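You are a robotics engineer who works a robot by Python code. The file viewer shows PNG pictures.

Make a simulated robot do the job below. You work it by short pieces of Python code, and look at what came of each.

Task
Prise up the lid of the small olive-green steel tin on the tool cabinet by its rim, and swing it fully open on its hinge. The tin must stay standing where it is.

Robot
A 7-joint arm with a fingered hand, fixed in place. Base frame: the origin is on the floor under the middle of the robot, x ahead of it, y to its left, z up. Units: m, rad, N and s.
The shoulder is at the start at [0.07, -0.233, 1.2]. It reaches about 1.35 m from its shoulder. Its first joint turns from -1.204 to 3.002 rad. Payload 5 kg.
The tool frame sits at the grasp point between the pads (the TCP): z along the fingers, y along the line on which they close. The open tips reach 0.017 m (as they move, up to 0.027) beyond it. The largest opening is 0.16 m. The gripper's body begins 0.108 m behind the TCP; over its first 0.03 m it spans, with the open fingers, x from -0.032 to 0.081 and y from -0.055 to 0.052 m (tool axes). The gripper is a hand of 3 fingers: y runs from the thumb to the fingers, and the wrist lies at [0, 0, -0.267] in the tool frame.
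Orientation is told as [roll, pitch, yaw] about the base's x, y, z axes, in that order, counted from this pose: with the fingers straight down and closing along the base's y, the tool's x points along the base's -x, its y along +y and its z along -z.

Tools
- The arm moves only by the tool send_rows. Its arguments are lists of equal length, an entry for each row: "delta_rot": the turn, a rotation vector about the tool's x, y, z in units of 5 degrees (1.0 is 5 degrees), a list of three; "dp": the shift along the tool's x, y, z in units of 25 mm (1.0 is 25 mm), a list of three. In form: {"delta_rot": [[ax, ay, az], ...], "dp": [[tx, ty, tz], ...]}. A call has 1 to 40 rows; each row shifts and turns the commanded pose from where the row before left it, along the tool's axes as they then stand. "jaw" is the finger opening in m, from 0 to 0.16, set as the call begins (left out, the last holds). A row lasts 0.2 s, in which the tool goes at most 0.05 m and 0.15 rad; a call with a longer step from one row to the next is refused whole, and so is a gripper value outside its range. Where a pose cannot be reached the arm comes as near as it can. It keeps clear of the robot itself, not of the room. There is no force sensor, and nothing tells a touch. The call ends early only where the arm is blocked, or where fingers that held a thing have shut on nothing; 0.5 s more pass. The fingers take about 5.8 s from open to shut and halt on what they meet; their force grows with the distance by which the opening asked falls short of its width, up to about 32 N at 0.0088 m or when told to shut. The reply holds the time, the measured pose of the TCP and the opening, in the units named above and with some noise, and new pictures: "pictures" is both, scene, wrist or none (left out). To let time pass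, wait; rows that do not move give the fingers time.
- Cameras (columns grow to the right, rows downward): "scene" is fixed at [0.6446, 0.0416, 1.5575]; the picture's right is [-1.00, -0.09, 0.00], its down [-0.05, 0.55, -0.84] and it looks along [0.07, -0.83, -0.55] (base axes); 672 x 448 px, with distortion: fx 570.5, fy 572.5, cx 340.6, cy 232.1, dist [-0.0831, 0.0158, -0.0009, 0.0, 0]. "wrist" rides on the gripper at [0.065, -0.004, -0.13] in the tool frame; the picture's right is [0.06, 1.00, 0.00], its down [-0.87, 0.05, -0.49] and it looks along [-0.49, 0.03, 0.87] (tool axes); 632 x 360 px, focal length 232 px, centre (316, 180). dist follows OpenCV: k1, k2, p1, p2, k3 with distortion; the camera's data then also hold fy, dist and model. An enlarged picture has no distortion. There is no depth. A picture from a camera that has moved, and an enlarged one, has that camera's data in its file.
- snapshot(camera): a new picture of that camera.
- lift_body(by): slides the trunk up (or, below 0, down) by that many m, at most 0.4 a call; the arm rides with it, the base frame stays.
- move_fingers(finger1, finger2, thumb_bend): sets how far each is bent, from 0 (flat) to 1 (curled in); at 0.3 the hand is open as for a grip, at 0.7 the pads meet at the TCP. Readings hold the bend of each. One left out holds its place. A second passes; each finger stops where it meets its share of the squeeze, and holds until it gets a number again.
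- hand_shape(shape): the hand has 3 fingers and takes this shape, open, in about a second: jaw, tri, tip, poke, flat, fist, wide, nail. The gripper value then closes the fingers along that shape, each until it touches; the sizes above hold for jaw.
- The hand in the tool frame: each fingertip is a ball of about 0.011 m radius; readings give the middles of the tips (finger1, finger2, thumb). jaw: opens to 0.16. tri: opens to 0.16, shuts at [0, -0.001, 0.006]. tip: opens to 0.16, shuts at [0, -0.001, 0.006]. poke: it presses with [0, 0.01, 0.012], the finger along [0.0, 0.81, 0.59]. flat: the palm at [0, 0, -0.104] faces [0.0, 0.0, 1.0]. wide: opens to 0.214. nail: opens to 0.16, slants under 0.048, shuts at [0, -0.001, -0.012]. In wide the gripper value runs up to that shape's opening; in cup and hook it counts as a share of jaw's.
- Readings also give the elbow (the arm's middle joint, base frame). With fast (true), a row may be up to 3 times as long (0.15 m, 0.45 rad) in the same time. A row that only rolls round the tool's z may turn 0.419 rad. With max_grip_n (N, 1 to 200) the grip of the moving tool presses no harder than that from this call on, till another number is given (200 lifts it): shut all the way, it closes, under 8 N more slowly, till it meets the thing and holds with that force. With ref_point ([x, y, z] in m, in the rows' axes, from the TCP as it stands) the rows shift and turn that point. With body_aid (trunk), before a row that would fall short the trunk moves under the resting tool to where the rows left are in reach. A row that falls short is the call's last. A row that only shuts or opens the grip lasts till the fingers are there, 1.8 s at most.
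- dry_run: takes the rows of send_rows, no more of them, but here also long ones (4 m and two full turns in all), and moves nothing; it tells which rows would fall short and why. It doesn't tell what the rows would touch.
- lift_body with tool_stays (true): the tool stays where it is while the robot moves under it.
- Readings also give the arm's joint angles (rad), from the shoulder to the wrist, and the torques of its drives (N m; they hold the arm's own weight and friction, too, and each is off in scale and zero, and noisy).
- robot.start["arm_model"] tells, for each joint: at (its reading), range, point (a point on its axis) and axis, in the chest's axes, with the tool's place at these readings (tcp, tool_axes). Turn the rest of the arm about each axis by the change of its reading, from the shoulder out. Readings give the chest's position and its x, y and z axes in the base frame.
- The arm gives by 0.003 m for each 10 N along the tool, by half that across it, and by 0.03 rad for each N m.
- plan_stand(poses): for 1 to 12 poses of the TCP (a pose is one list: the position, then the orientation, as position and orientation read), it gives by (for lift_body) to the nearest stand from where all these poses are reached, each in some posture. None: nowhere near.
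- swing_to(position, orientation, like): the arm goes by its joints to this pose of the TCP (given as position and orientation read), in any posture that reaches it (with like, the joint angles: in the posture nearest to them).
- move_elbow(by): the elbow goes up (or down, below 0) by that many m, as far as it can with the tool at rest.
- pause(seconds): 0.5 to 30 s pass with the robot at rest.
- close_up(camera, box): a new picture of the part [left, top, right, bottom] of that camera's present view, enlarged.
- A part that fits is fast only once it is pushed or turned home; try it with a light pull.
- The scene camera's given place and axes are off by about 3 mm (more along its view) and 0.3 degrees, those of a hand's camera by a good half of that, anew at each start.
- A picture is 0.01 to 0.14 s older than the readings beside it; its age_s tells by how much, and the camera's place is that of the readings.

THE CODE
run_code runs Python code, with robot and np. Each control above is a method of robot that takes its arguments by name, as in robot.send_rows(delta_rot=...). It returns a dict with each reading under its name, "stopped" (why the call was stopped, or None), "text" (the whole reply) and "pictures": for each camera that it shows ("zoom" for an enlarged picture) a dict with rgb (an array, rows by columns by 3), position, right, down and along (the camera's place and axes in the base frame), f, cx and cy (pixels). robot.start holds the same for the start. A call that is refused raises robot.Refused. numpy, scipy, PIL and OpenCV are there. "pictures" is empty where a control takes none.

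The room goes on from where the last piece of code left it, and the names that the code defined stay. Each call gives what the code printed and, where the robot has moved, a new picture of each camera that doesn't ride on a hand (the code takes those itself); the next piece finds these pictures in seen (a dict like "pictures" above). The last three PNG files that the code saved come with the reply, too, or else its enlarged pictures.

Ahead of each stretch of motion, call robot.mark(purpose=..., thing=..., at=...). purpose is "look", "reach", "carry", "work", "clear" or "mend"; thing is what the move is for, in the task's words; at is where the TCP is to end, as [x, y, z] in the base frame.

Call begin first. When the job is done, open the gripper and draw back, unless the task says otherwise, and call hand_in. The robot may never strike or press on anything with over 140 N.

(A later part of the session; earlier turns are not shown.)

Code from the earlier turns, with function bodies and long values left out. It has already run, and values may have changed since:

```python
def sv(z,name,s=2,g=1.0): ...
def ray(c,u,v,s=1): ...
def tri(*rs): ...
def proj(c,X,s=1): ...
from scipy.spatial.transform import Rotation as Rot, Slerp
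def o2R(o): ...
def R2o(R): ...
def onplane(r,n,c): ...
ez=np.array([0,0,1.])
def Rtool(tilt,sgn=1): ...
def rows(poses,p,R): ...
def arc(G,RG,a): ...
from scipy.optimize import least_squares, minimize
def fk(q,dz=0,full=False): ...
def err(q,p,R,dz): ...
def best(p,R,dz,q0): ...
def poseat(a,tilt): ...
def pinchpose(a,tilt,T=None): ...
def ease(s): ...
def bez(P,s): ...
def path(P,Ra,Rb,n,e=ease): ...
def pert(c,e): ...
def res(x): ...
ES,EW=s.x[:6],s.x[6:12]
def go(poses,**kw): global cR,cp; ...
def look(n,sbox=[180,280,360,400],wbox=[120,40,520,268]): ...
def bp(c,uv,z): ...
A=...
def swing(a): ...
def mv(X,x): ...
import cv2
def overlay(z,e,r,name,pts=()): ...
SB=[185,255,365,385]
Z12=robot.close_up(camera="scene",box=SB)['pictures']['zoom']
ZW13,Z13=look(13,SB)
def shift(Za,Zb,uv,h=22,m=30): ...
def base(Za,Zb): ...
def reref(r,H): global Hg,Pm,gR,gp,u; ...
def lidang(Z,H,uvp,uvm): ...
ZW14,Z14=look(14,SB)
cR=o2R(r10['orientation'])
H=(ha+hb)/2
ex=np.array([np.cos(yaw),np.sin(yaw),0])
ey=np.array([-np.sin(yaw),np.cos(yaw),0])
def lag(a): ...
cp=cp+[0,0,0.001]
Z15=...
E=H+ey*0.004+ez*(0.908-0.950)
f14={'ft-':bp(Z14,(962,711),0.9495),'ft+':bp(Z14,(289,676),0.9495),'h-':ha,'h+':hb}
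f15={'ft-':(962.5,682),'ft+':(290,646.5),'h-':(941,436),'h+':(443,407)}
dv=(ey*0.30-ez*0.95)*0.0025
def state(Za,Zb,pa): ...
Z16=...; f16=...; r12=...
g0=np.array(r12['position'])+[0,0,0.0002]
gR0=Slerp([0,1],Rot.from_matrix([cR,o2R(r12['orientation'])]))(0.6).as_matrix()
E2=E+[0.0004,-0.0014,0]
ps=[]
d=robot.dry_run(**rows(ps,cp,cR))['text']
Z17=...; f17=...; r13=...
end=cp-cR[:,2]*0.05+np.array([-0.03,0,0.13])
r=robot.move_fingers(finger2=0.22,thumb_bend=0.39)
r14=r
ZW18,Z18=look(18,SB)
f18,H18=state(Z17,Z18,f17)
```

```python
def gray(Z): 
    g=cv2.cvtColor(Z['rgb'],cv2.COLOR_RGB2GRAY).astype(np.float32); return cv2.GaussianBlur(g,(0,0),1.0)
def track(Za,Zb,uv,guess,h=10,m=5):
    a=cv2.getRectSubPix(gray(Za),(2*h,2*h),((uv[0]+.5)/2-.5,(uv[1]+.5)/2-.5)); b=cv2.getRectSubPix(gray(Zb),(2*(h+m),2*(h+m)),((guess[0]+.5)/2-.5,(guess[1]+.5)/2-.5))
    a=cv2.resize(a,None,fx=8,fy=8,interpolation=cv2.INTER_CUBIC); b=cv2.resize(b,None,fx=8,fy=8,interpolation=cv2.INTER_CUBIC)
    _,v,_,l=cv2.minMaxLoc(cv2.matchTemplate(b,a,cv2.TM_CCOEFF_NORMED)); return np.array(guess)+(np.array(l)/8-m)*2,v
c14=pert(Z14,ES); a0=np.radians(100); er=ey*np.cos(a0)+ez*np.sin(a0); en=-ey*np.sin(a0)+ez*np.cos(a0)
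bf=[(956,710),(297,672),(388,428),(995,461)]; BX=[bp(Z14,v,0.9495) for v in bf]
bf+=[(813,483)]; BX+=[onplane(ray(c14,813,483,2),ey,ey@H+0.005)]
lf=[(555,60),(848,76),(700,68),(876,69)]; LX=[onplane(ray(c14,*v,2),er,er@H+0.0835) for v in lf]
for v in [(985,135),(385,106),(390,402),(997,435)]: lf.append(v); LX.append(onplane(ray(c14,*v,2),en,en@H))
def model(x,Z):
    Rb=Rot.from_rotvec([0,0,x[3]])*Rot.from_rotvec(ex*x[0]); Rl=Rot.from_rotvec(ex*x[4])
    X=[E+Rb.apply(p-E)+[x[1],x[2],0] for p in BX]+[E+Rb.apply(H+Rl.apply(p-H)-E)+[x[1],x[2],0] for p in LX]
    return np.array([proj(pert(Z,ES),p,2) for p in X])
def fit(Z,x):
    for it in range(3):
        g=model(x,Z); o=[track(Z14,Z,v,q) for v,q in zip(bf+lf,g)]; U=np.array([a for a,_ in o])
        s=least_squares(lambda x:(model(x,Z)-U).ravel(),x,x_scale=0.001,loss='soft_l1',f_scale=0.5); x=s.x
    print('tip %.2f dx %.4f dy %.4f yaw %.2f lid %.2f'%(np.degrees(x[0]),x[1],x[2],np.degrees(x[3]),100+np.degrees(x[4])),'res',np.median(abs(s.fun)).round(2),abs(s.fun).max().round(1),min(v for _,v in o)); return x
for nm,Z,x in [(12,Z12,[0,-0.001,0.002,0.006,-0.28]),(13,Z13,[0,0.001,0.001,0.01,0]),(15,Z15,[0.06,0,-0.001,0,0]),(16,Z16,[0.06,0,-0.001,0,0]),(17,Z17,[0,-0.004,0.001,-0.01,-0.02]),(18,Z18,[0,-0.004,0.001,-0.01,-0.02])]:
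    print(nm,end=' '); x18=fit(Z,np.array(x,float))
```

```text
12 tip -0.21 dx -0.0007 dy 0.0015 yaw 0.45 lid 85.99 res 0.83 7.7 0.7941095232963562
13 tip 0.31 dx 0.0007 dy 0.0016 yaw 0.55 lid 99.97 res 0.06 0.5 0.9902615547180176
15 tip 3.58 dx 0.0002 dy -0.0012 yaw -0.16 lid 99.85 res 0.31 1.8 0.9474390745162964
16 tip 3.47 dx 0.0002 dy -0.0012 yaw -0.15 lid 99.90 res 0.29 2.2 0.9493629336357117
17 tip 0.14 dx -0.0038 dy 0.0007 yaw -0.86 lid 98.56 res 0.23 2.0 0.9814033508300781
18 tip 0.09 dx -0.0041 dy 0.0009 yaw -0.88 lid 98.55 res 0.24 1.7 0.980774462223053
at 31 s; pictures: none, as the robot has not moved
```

```python
Hn=H+[x18[1],x18[2],0]
gp,gR=cp.copy(),cR.copy(); Hg=Hn+(cp-np.array(r14['position']))
ft=np.array(r13['fingertips']); F2=gp+gR@ft[1]; TH=gp+gR@ft[2]; u=(F2-TH)/np.linalg.norm(F2-TH); Pm=(F2+TH)/2
def lag(a): return 0.15*a
ps=[swing(4*ease(i/4)) for i in range(1,5)]
d=robot.dry_run(**rows(ps,cp,cR))['text']; print(d)
if 'every row' in d:
    robot.mark(purpose="work",thing="lid of the olive-green tin",at=ps[-1][0].tolist())
    r=robot.move_fingers(finger2=0.42,thumb_bend=0.50); ft=np.array(r['fingertips']); gap=np.linalg.norm(ft[1]-ft[2]); print(ft,gap)
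    Z19=robot.close_up(camera="scene",box=SB)['pictures']['zoom']; x19=fit(Z19,x18)
    if gap<0.169:
        r15=go(ps)
        ZW20,Z20=look(20,SB); x20=fit(Z20,x19+[0.02,0,0,0,0.025])
```

```text
every row is in reach
fingertips at the last pose, as now bent (base frame): [[0.886, -0.639, 1.039], [0.887, -0.65, 1.011], [0.709, -0.645, 1.009]]
[[ 0.0148  0.1002  0.0024]
 [-0.0151  0.0986  0.0036]
 [-0.0005 -0.0751  0.0065]] 0.17433662839460903
tip 0.13 dx -0.0054 dy 0.0018 yaw -1.13 lid 98.57 res 0.22 1.2 0.9770901203155518
at 32 s; pictures: scene, 099_zoom.png
```

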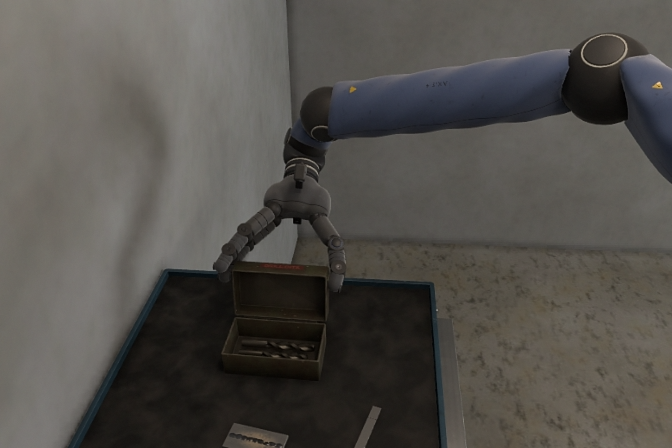

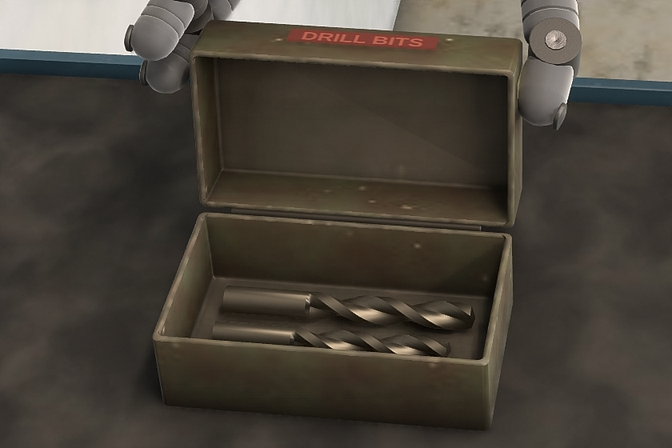

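```python
r=robot.pause(seconds=1.0); ft=np.array(r['fingertips']); gap=np.linalg.norm(ft[1]-ft[2]); print(r['text'],gap); r15=r
ZW20,Z20=look(20,SB); x20=fit(Z20,x19)
```

```text
time: 33.0
position: [0.7875, -0.6449, 1.0196]
orientation: [0.191, 1.131, -1.366]
opening: 0.161
shape: fingers
bend: [0.22, 0.25, 0.34]
fingertips: [[0.0148, 0.1002, 0.0024], [-0.0154, 0.0968, 0.0032], [-0.0005, -0.0751, 0.0065]]
joint angles: [-1.044, 2.108, 0.534, 1.018, -0.705, 1.662, 1.955]
joint torques: [47.32, 22.08, 12.85, -6.08, 0.55, 1.53, 0.06]
elbow: [0.3497, -0.7069, 1.3255]
trunk travel left (down, up): [-0.59, 0.35]
chest position: [0.0055, -0.0074, 1.1994]
chest axes: [[1.0, 0.0, -0.0041], [0.0, 1.0, 0.0066], [0.0041, -0.0066, 1.0]] 0.17257609915628525
tip 0.12 dx -0.0053 dy 0.0018 yaw -1.12 lid 98.58 res 0.23 1.7 0.9768202900886536
at 33 s; pictures: scene, zw20.png, z20.png
```

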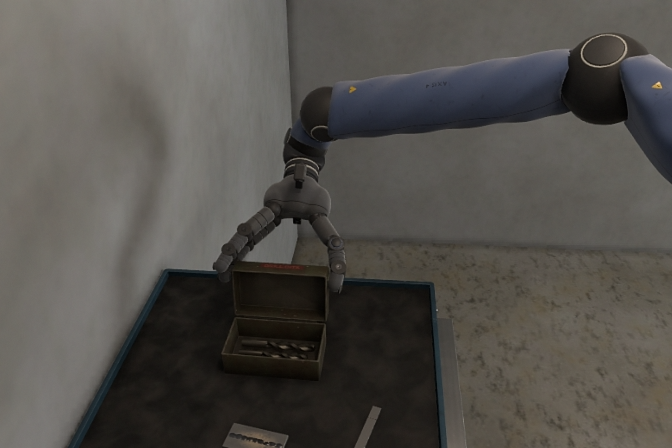

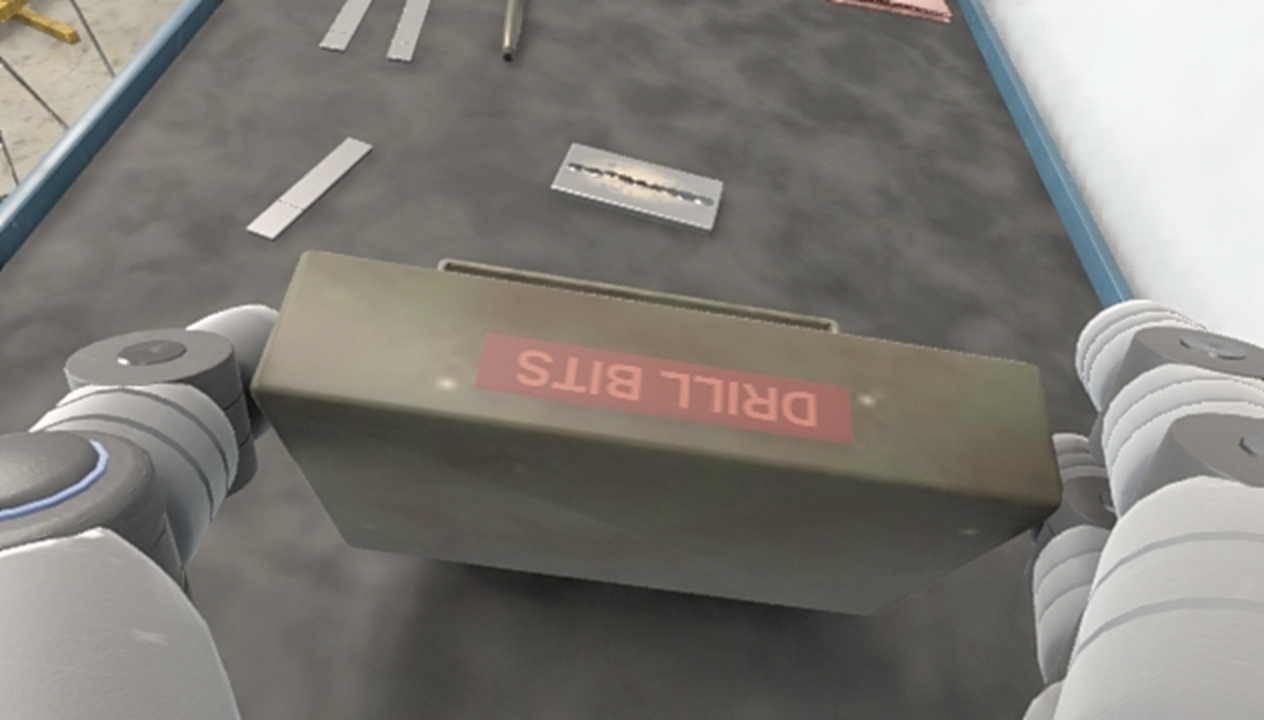

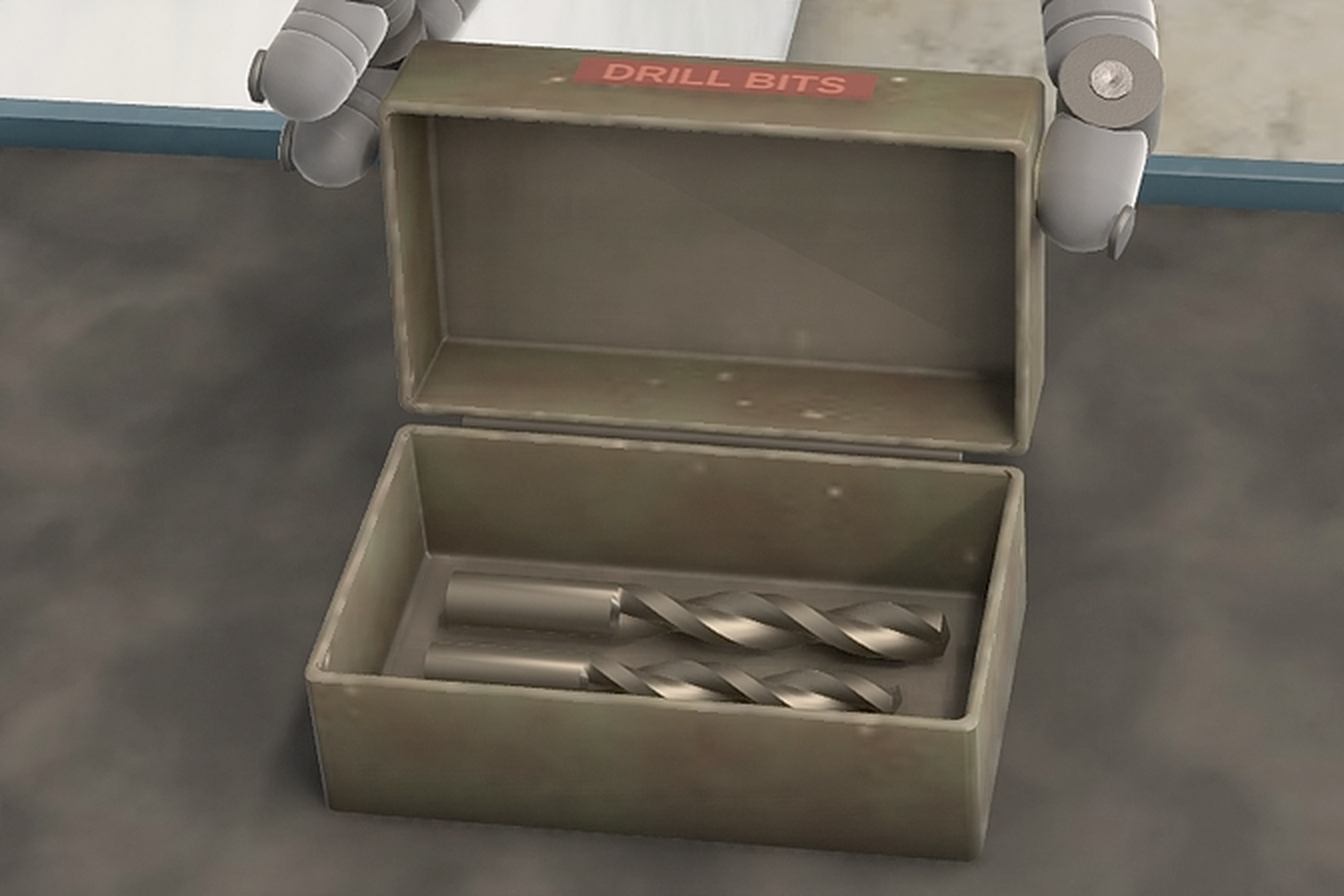

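```python
def lag(a): return 0
ps=[swing(4*ease(i/4)) for i in range(1,5)]
d=robot.dry_run(**rows(ps,cp,cR))['text']; print(d)
if 'every row' in d:
    r16=go(ps)
    ZW21,Z21=look(21,SB); x21=fit(Z21,x20+[0.01,0,0,0,0.025])
```

```text
every row is in reach
fingertips at the last pose, as now bent (base frame): [[0.886, -0.639, 1.039], [0.886, -0.649, 1.011], [0.713, -0.644, 1.009]]
time: 34.1
position: [0.7884, -0.6495, 1.0182]
orientation: [0.222, 1.196, -1.338]
opening: 0.161
shape: fingers
bend: [0.22, 0.26, 0.34]
fingertips: [[0.0148, 0.1002, 0.0024], [-0.0151, 0.0959, 0.0039], [-0.0005, -0.0751, 0.0065]]
joint angles: [-1.107, 2.1, 0.59, 0.974, -0.695, 1.721, 1.96]
joint torques: [46.24, 19.88, 13.91, -6.93, 0.79, 1.19, 0.13]
elbow: [0.3564, -0.7083, 1.3085]
joints allow a turn about the tool's z of: [1.396, -5.585]
trunk travel left (down, up): [-0.59, 0.35]
chest position: [0.0055, -0.0075, 1.1994]
chest axes: [[1.0, 0.0, -0.0041], [0.0, 1.0, 0.0066], [0.0041, -0.0066, 1.0]]
cmd [ 0.7881 -0.6482  1.0173] [ 0.2234  1.197  -1.3347]
tip 0.18 dx -0.0053 dy 0.0019 yaw -1.10 lid 99.97 res 0.12 1.7 0.9753300547599792
at 34 s; pictures: scene, zw21.png, z21.png
```

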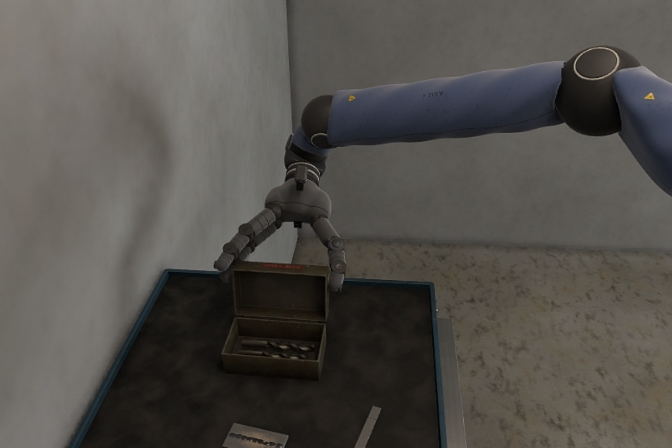

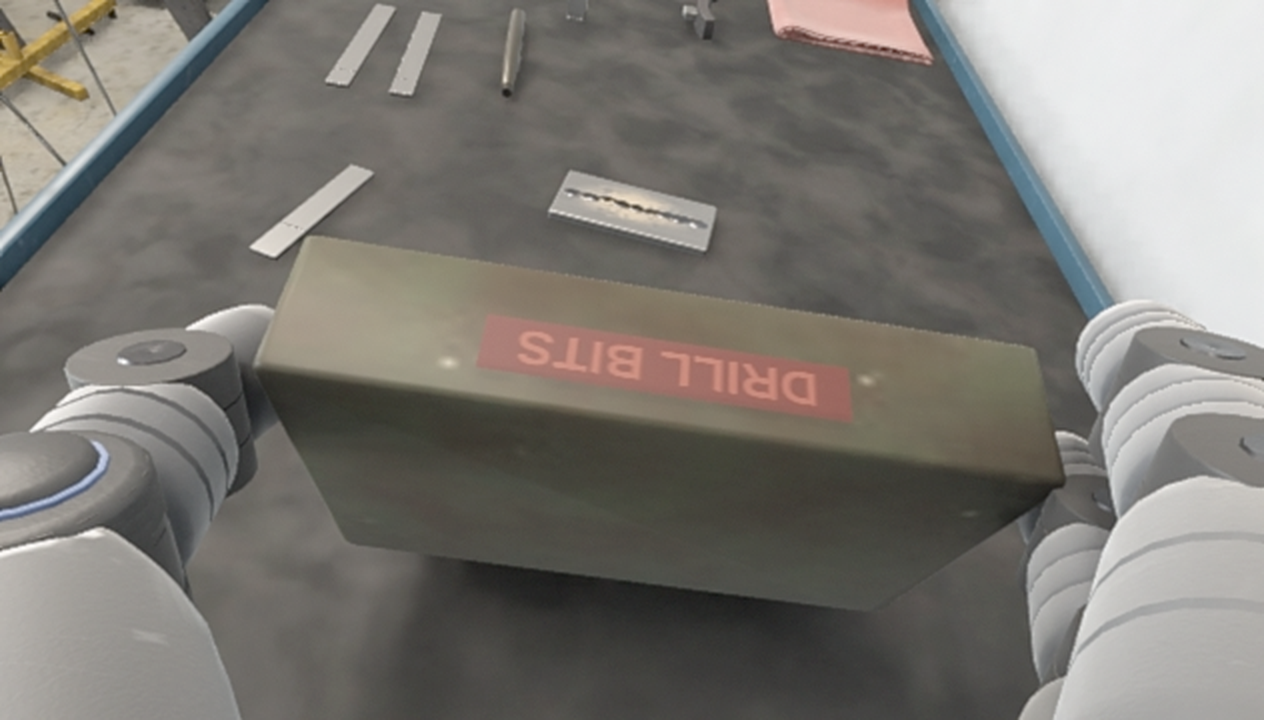

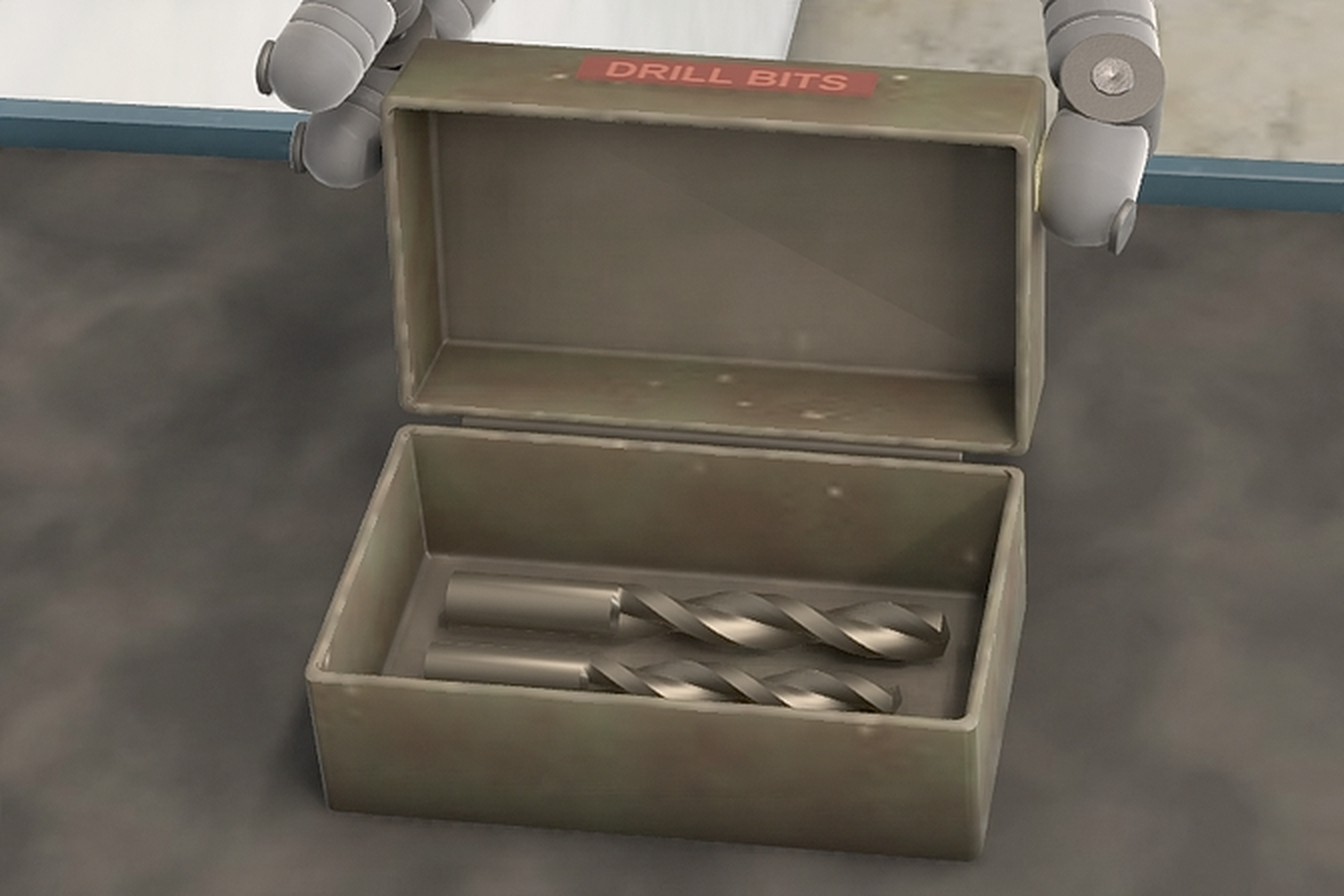

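```python
Re=Rot.from_rotvec(-ex*np.radians(22)).as_matrix()@cR
end=cp+np.array([-0.03,-0.05,0.13])
ps=path([cp,cp+np.array([0.001,-0.03,0.025]),cp+np.array([0.002,-0.045,0.07]),end],cR,Re,9)
d=robot.dry_run(**rows(ps,cp,cR))['text']; print(d)
if 'every row' in d:
    robot.mark(purpose="clear",thing="lid of the olive-green tin",at=end.tolist())
    r=robot.move_fingers(finger2=0.2,thumb_bend=0.36); print(r['fingertips'])
    r17=go(ps)
    Z22=robot.close_up(camera="scene",box=SB)['pictures']['zoom']; sv(Z22,'z22.png',2,0.7); x22=fit(Z22,x21)
    sv(robot.snapshot(camera="wrist")['pictures']['wrist'],'w22.png',2,0.8)
    f22,_=state(Z18,Z22,f18); print('offset',bp(Z22,f22['ft-'],0.9495)-A[1],bp(Z22,f22['ft+'],0.9495)-A[4])
```

```text
every row is in reach
fingertips at the last pose, as now bent (base frame): [[0.856, -0.682, 1.164], [0.855, -0.701, 1.14], [0.683, -0.698, 1.138]]
[[0.0148, 0.1002, 0.0024], [-0.0145, 0.1043, 0.0006], [-0.0008, -0.077, 0.005]]
time: 37.7
position: [0.757, -0.7, 1.1484]
orientation: [0.097, 0.817, -1.447]
opening: 0.1641
shape: fingers
bend: [0.22, 0.2, 0.35]
fingertips: [[0.0148, 0.1002, 0.0024], [-0.0145, 0.1043, 0.0006], [-0.0004, -0.0788, 0.0046]]
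joint angles: [-0.653, 2.29, 0.051, 1.065, -0.691, 1.655, 1.936]
joint torques: [42.24, 34.61, 9.58, -12.54, 0.61, 1.23, -0.02]
elbow: [0.3249, -0.6532, 1.4734]
joints allow a turn about the tool's z of: [1.745, -6.283]
trunk travel left (down, up): [-0.59, 0.35]
chest position: [0.005, -0.0069, 1.1994]
chest axes: [[1.0, -0.0001, -0.0037], [0.0001, 1.0, 0.0061], [0.0037, -0.0061, 1.0]]
cmd [ 0.7581 -0.6982  1.1473] [ 0.0947  0.8186 -1.4455]
tip 0.17 dx -0.0052 dy 0.0019 yaw -1.05 lid 100.00 res 0.1 0.7 0.9579038023948669
{'ft-': (np.float64(979.0), np.float64(722.0)), 'ft+': (np.float64(306.5), np.float64(678.0)), 'h-': (np.float64(961.5), np.float64(456.5)), 'h+': (np.float64(460.5), np.float64(421.5))}
tip 0.37546661604202336 [-0.0051  0.0023 -0.0152] [-0.2 -0.6 -0.7  0.7 -0.6 -0.4  1.6  0.3]
offset [-0.0009 -0.0064  0.    ] [ 0.0003 -0.0082  0.    ]
at 38 s; pictures: scene, z22.png, w22.png
```

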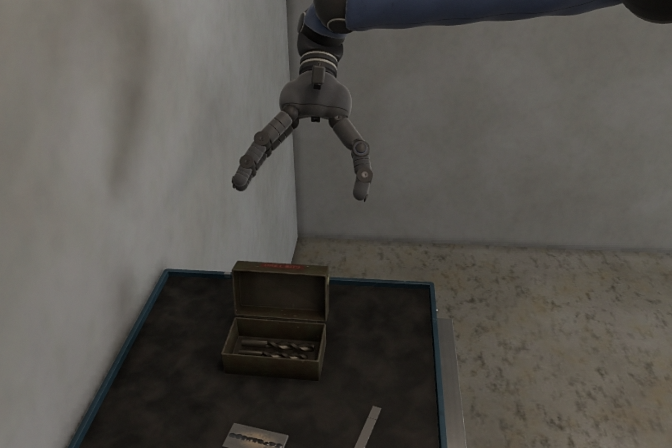

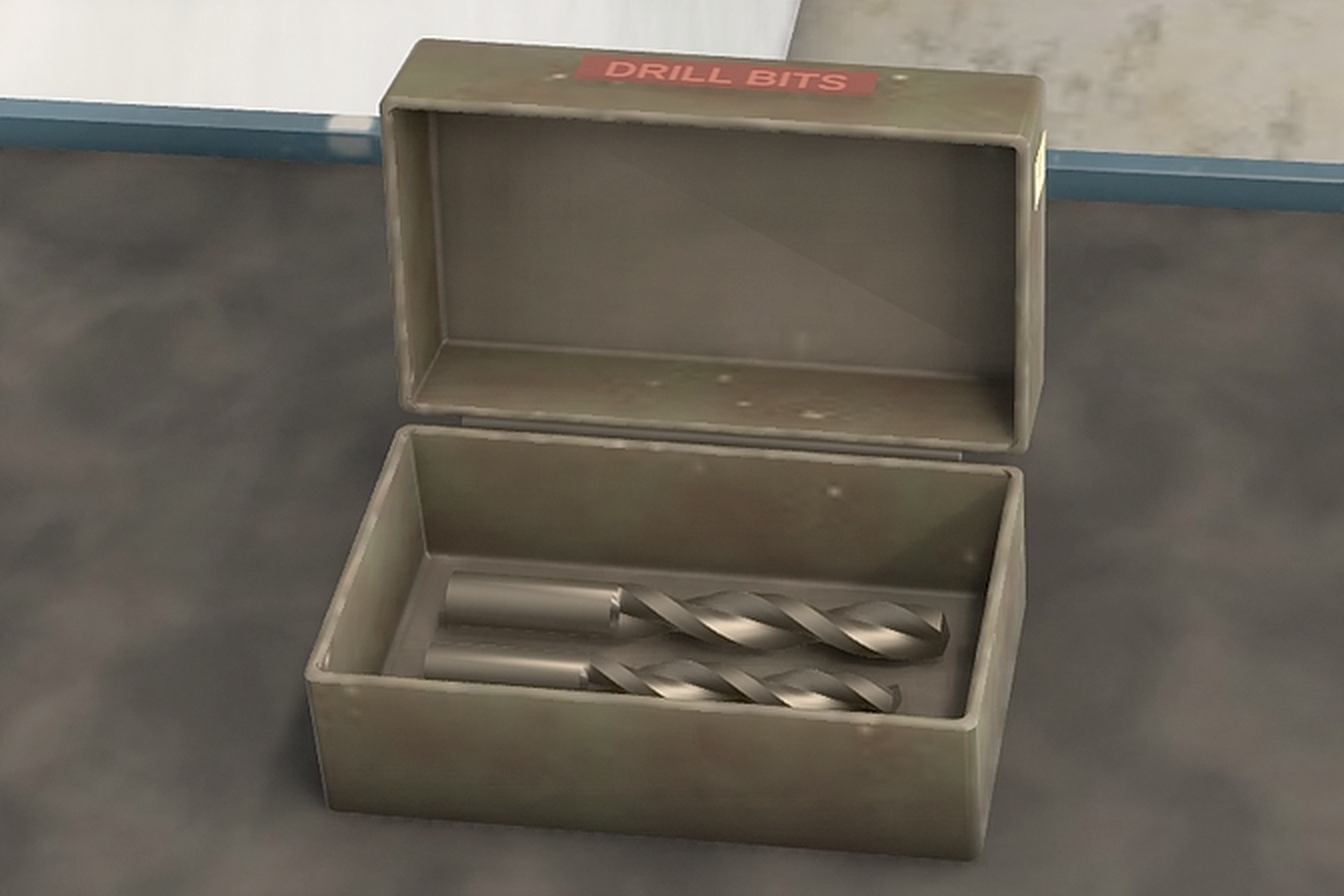

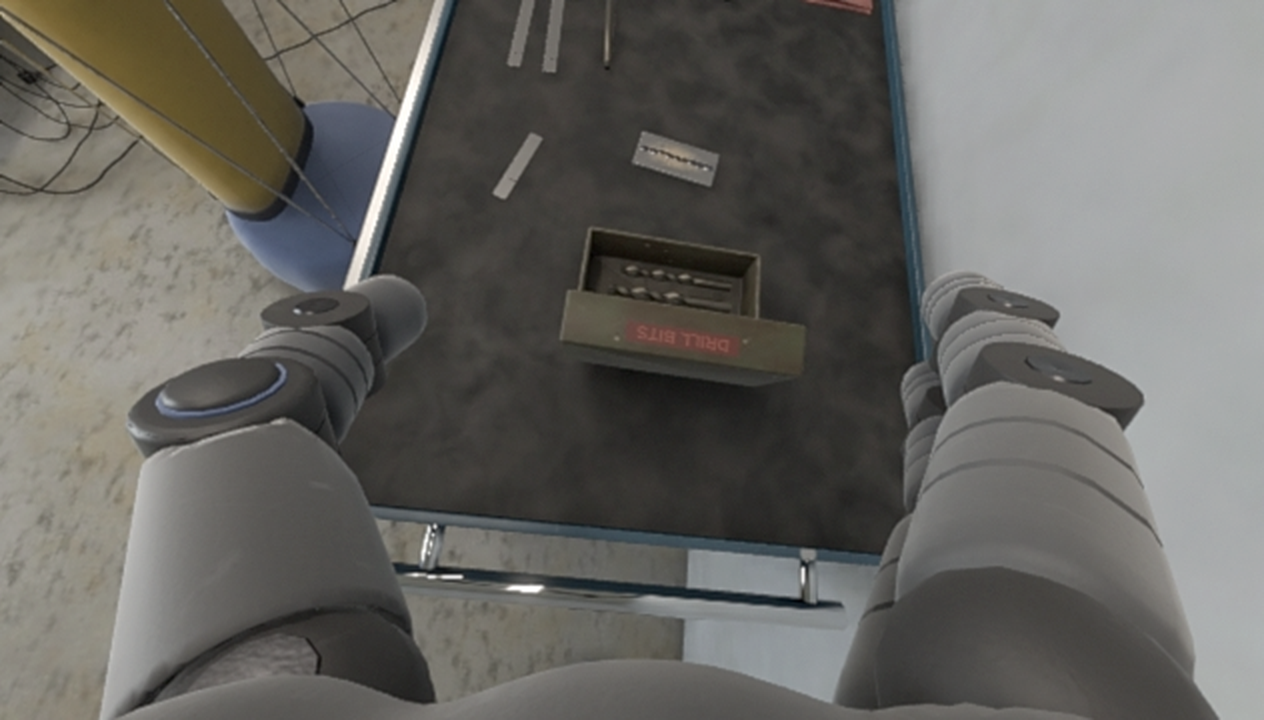

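Request:
hand_in()

```text
Handed in.
```

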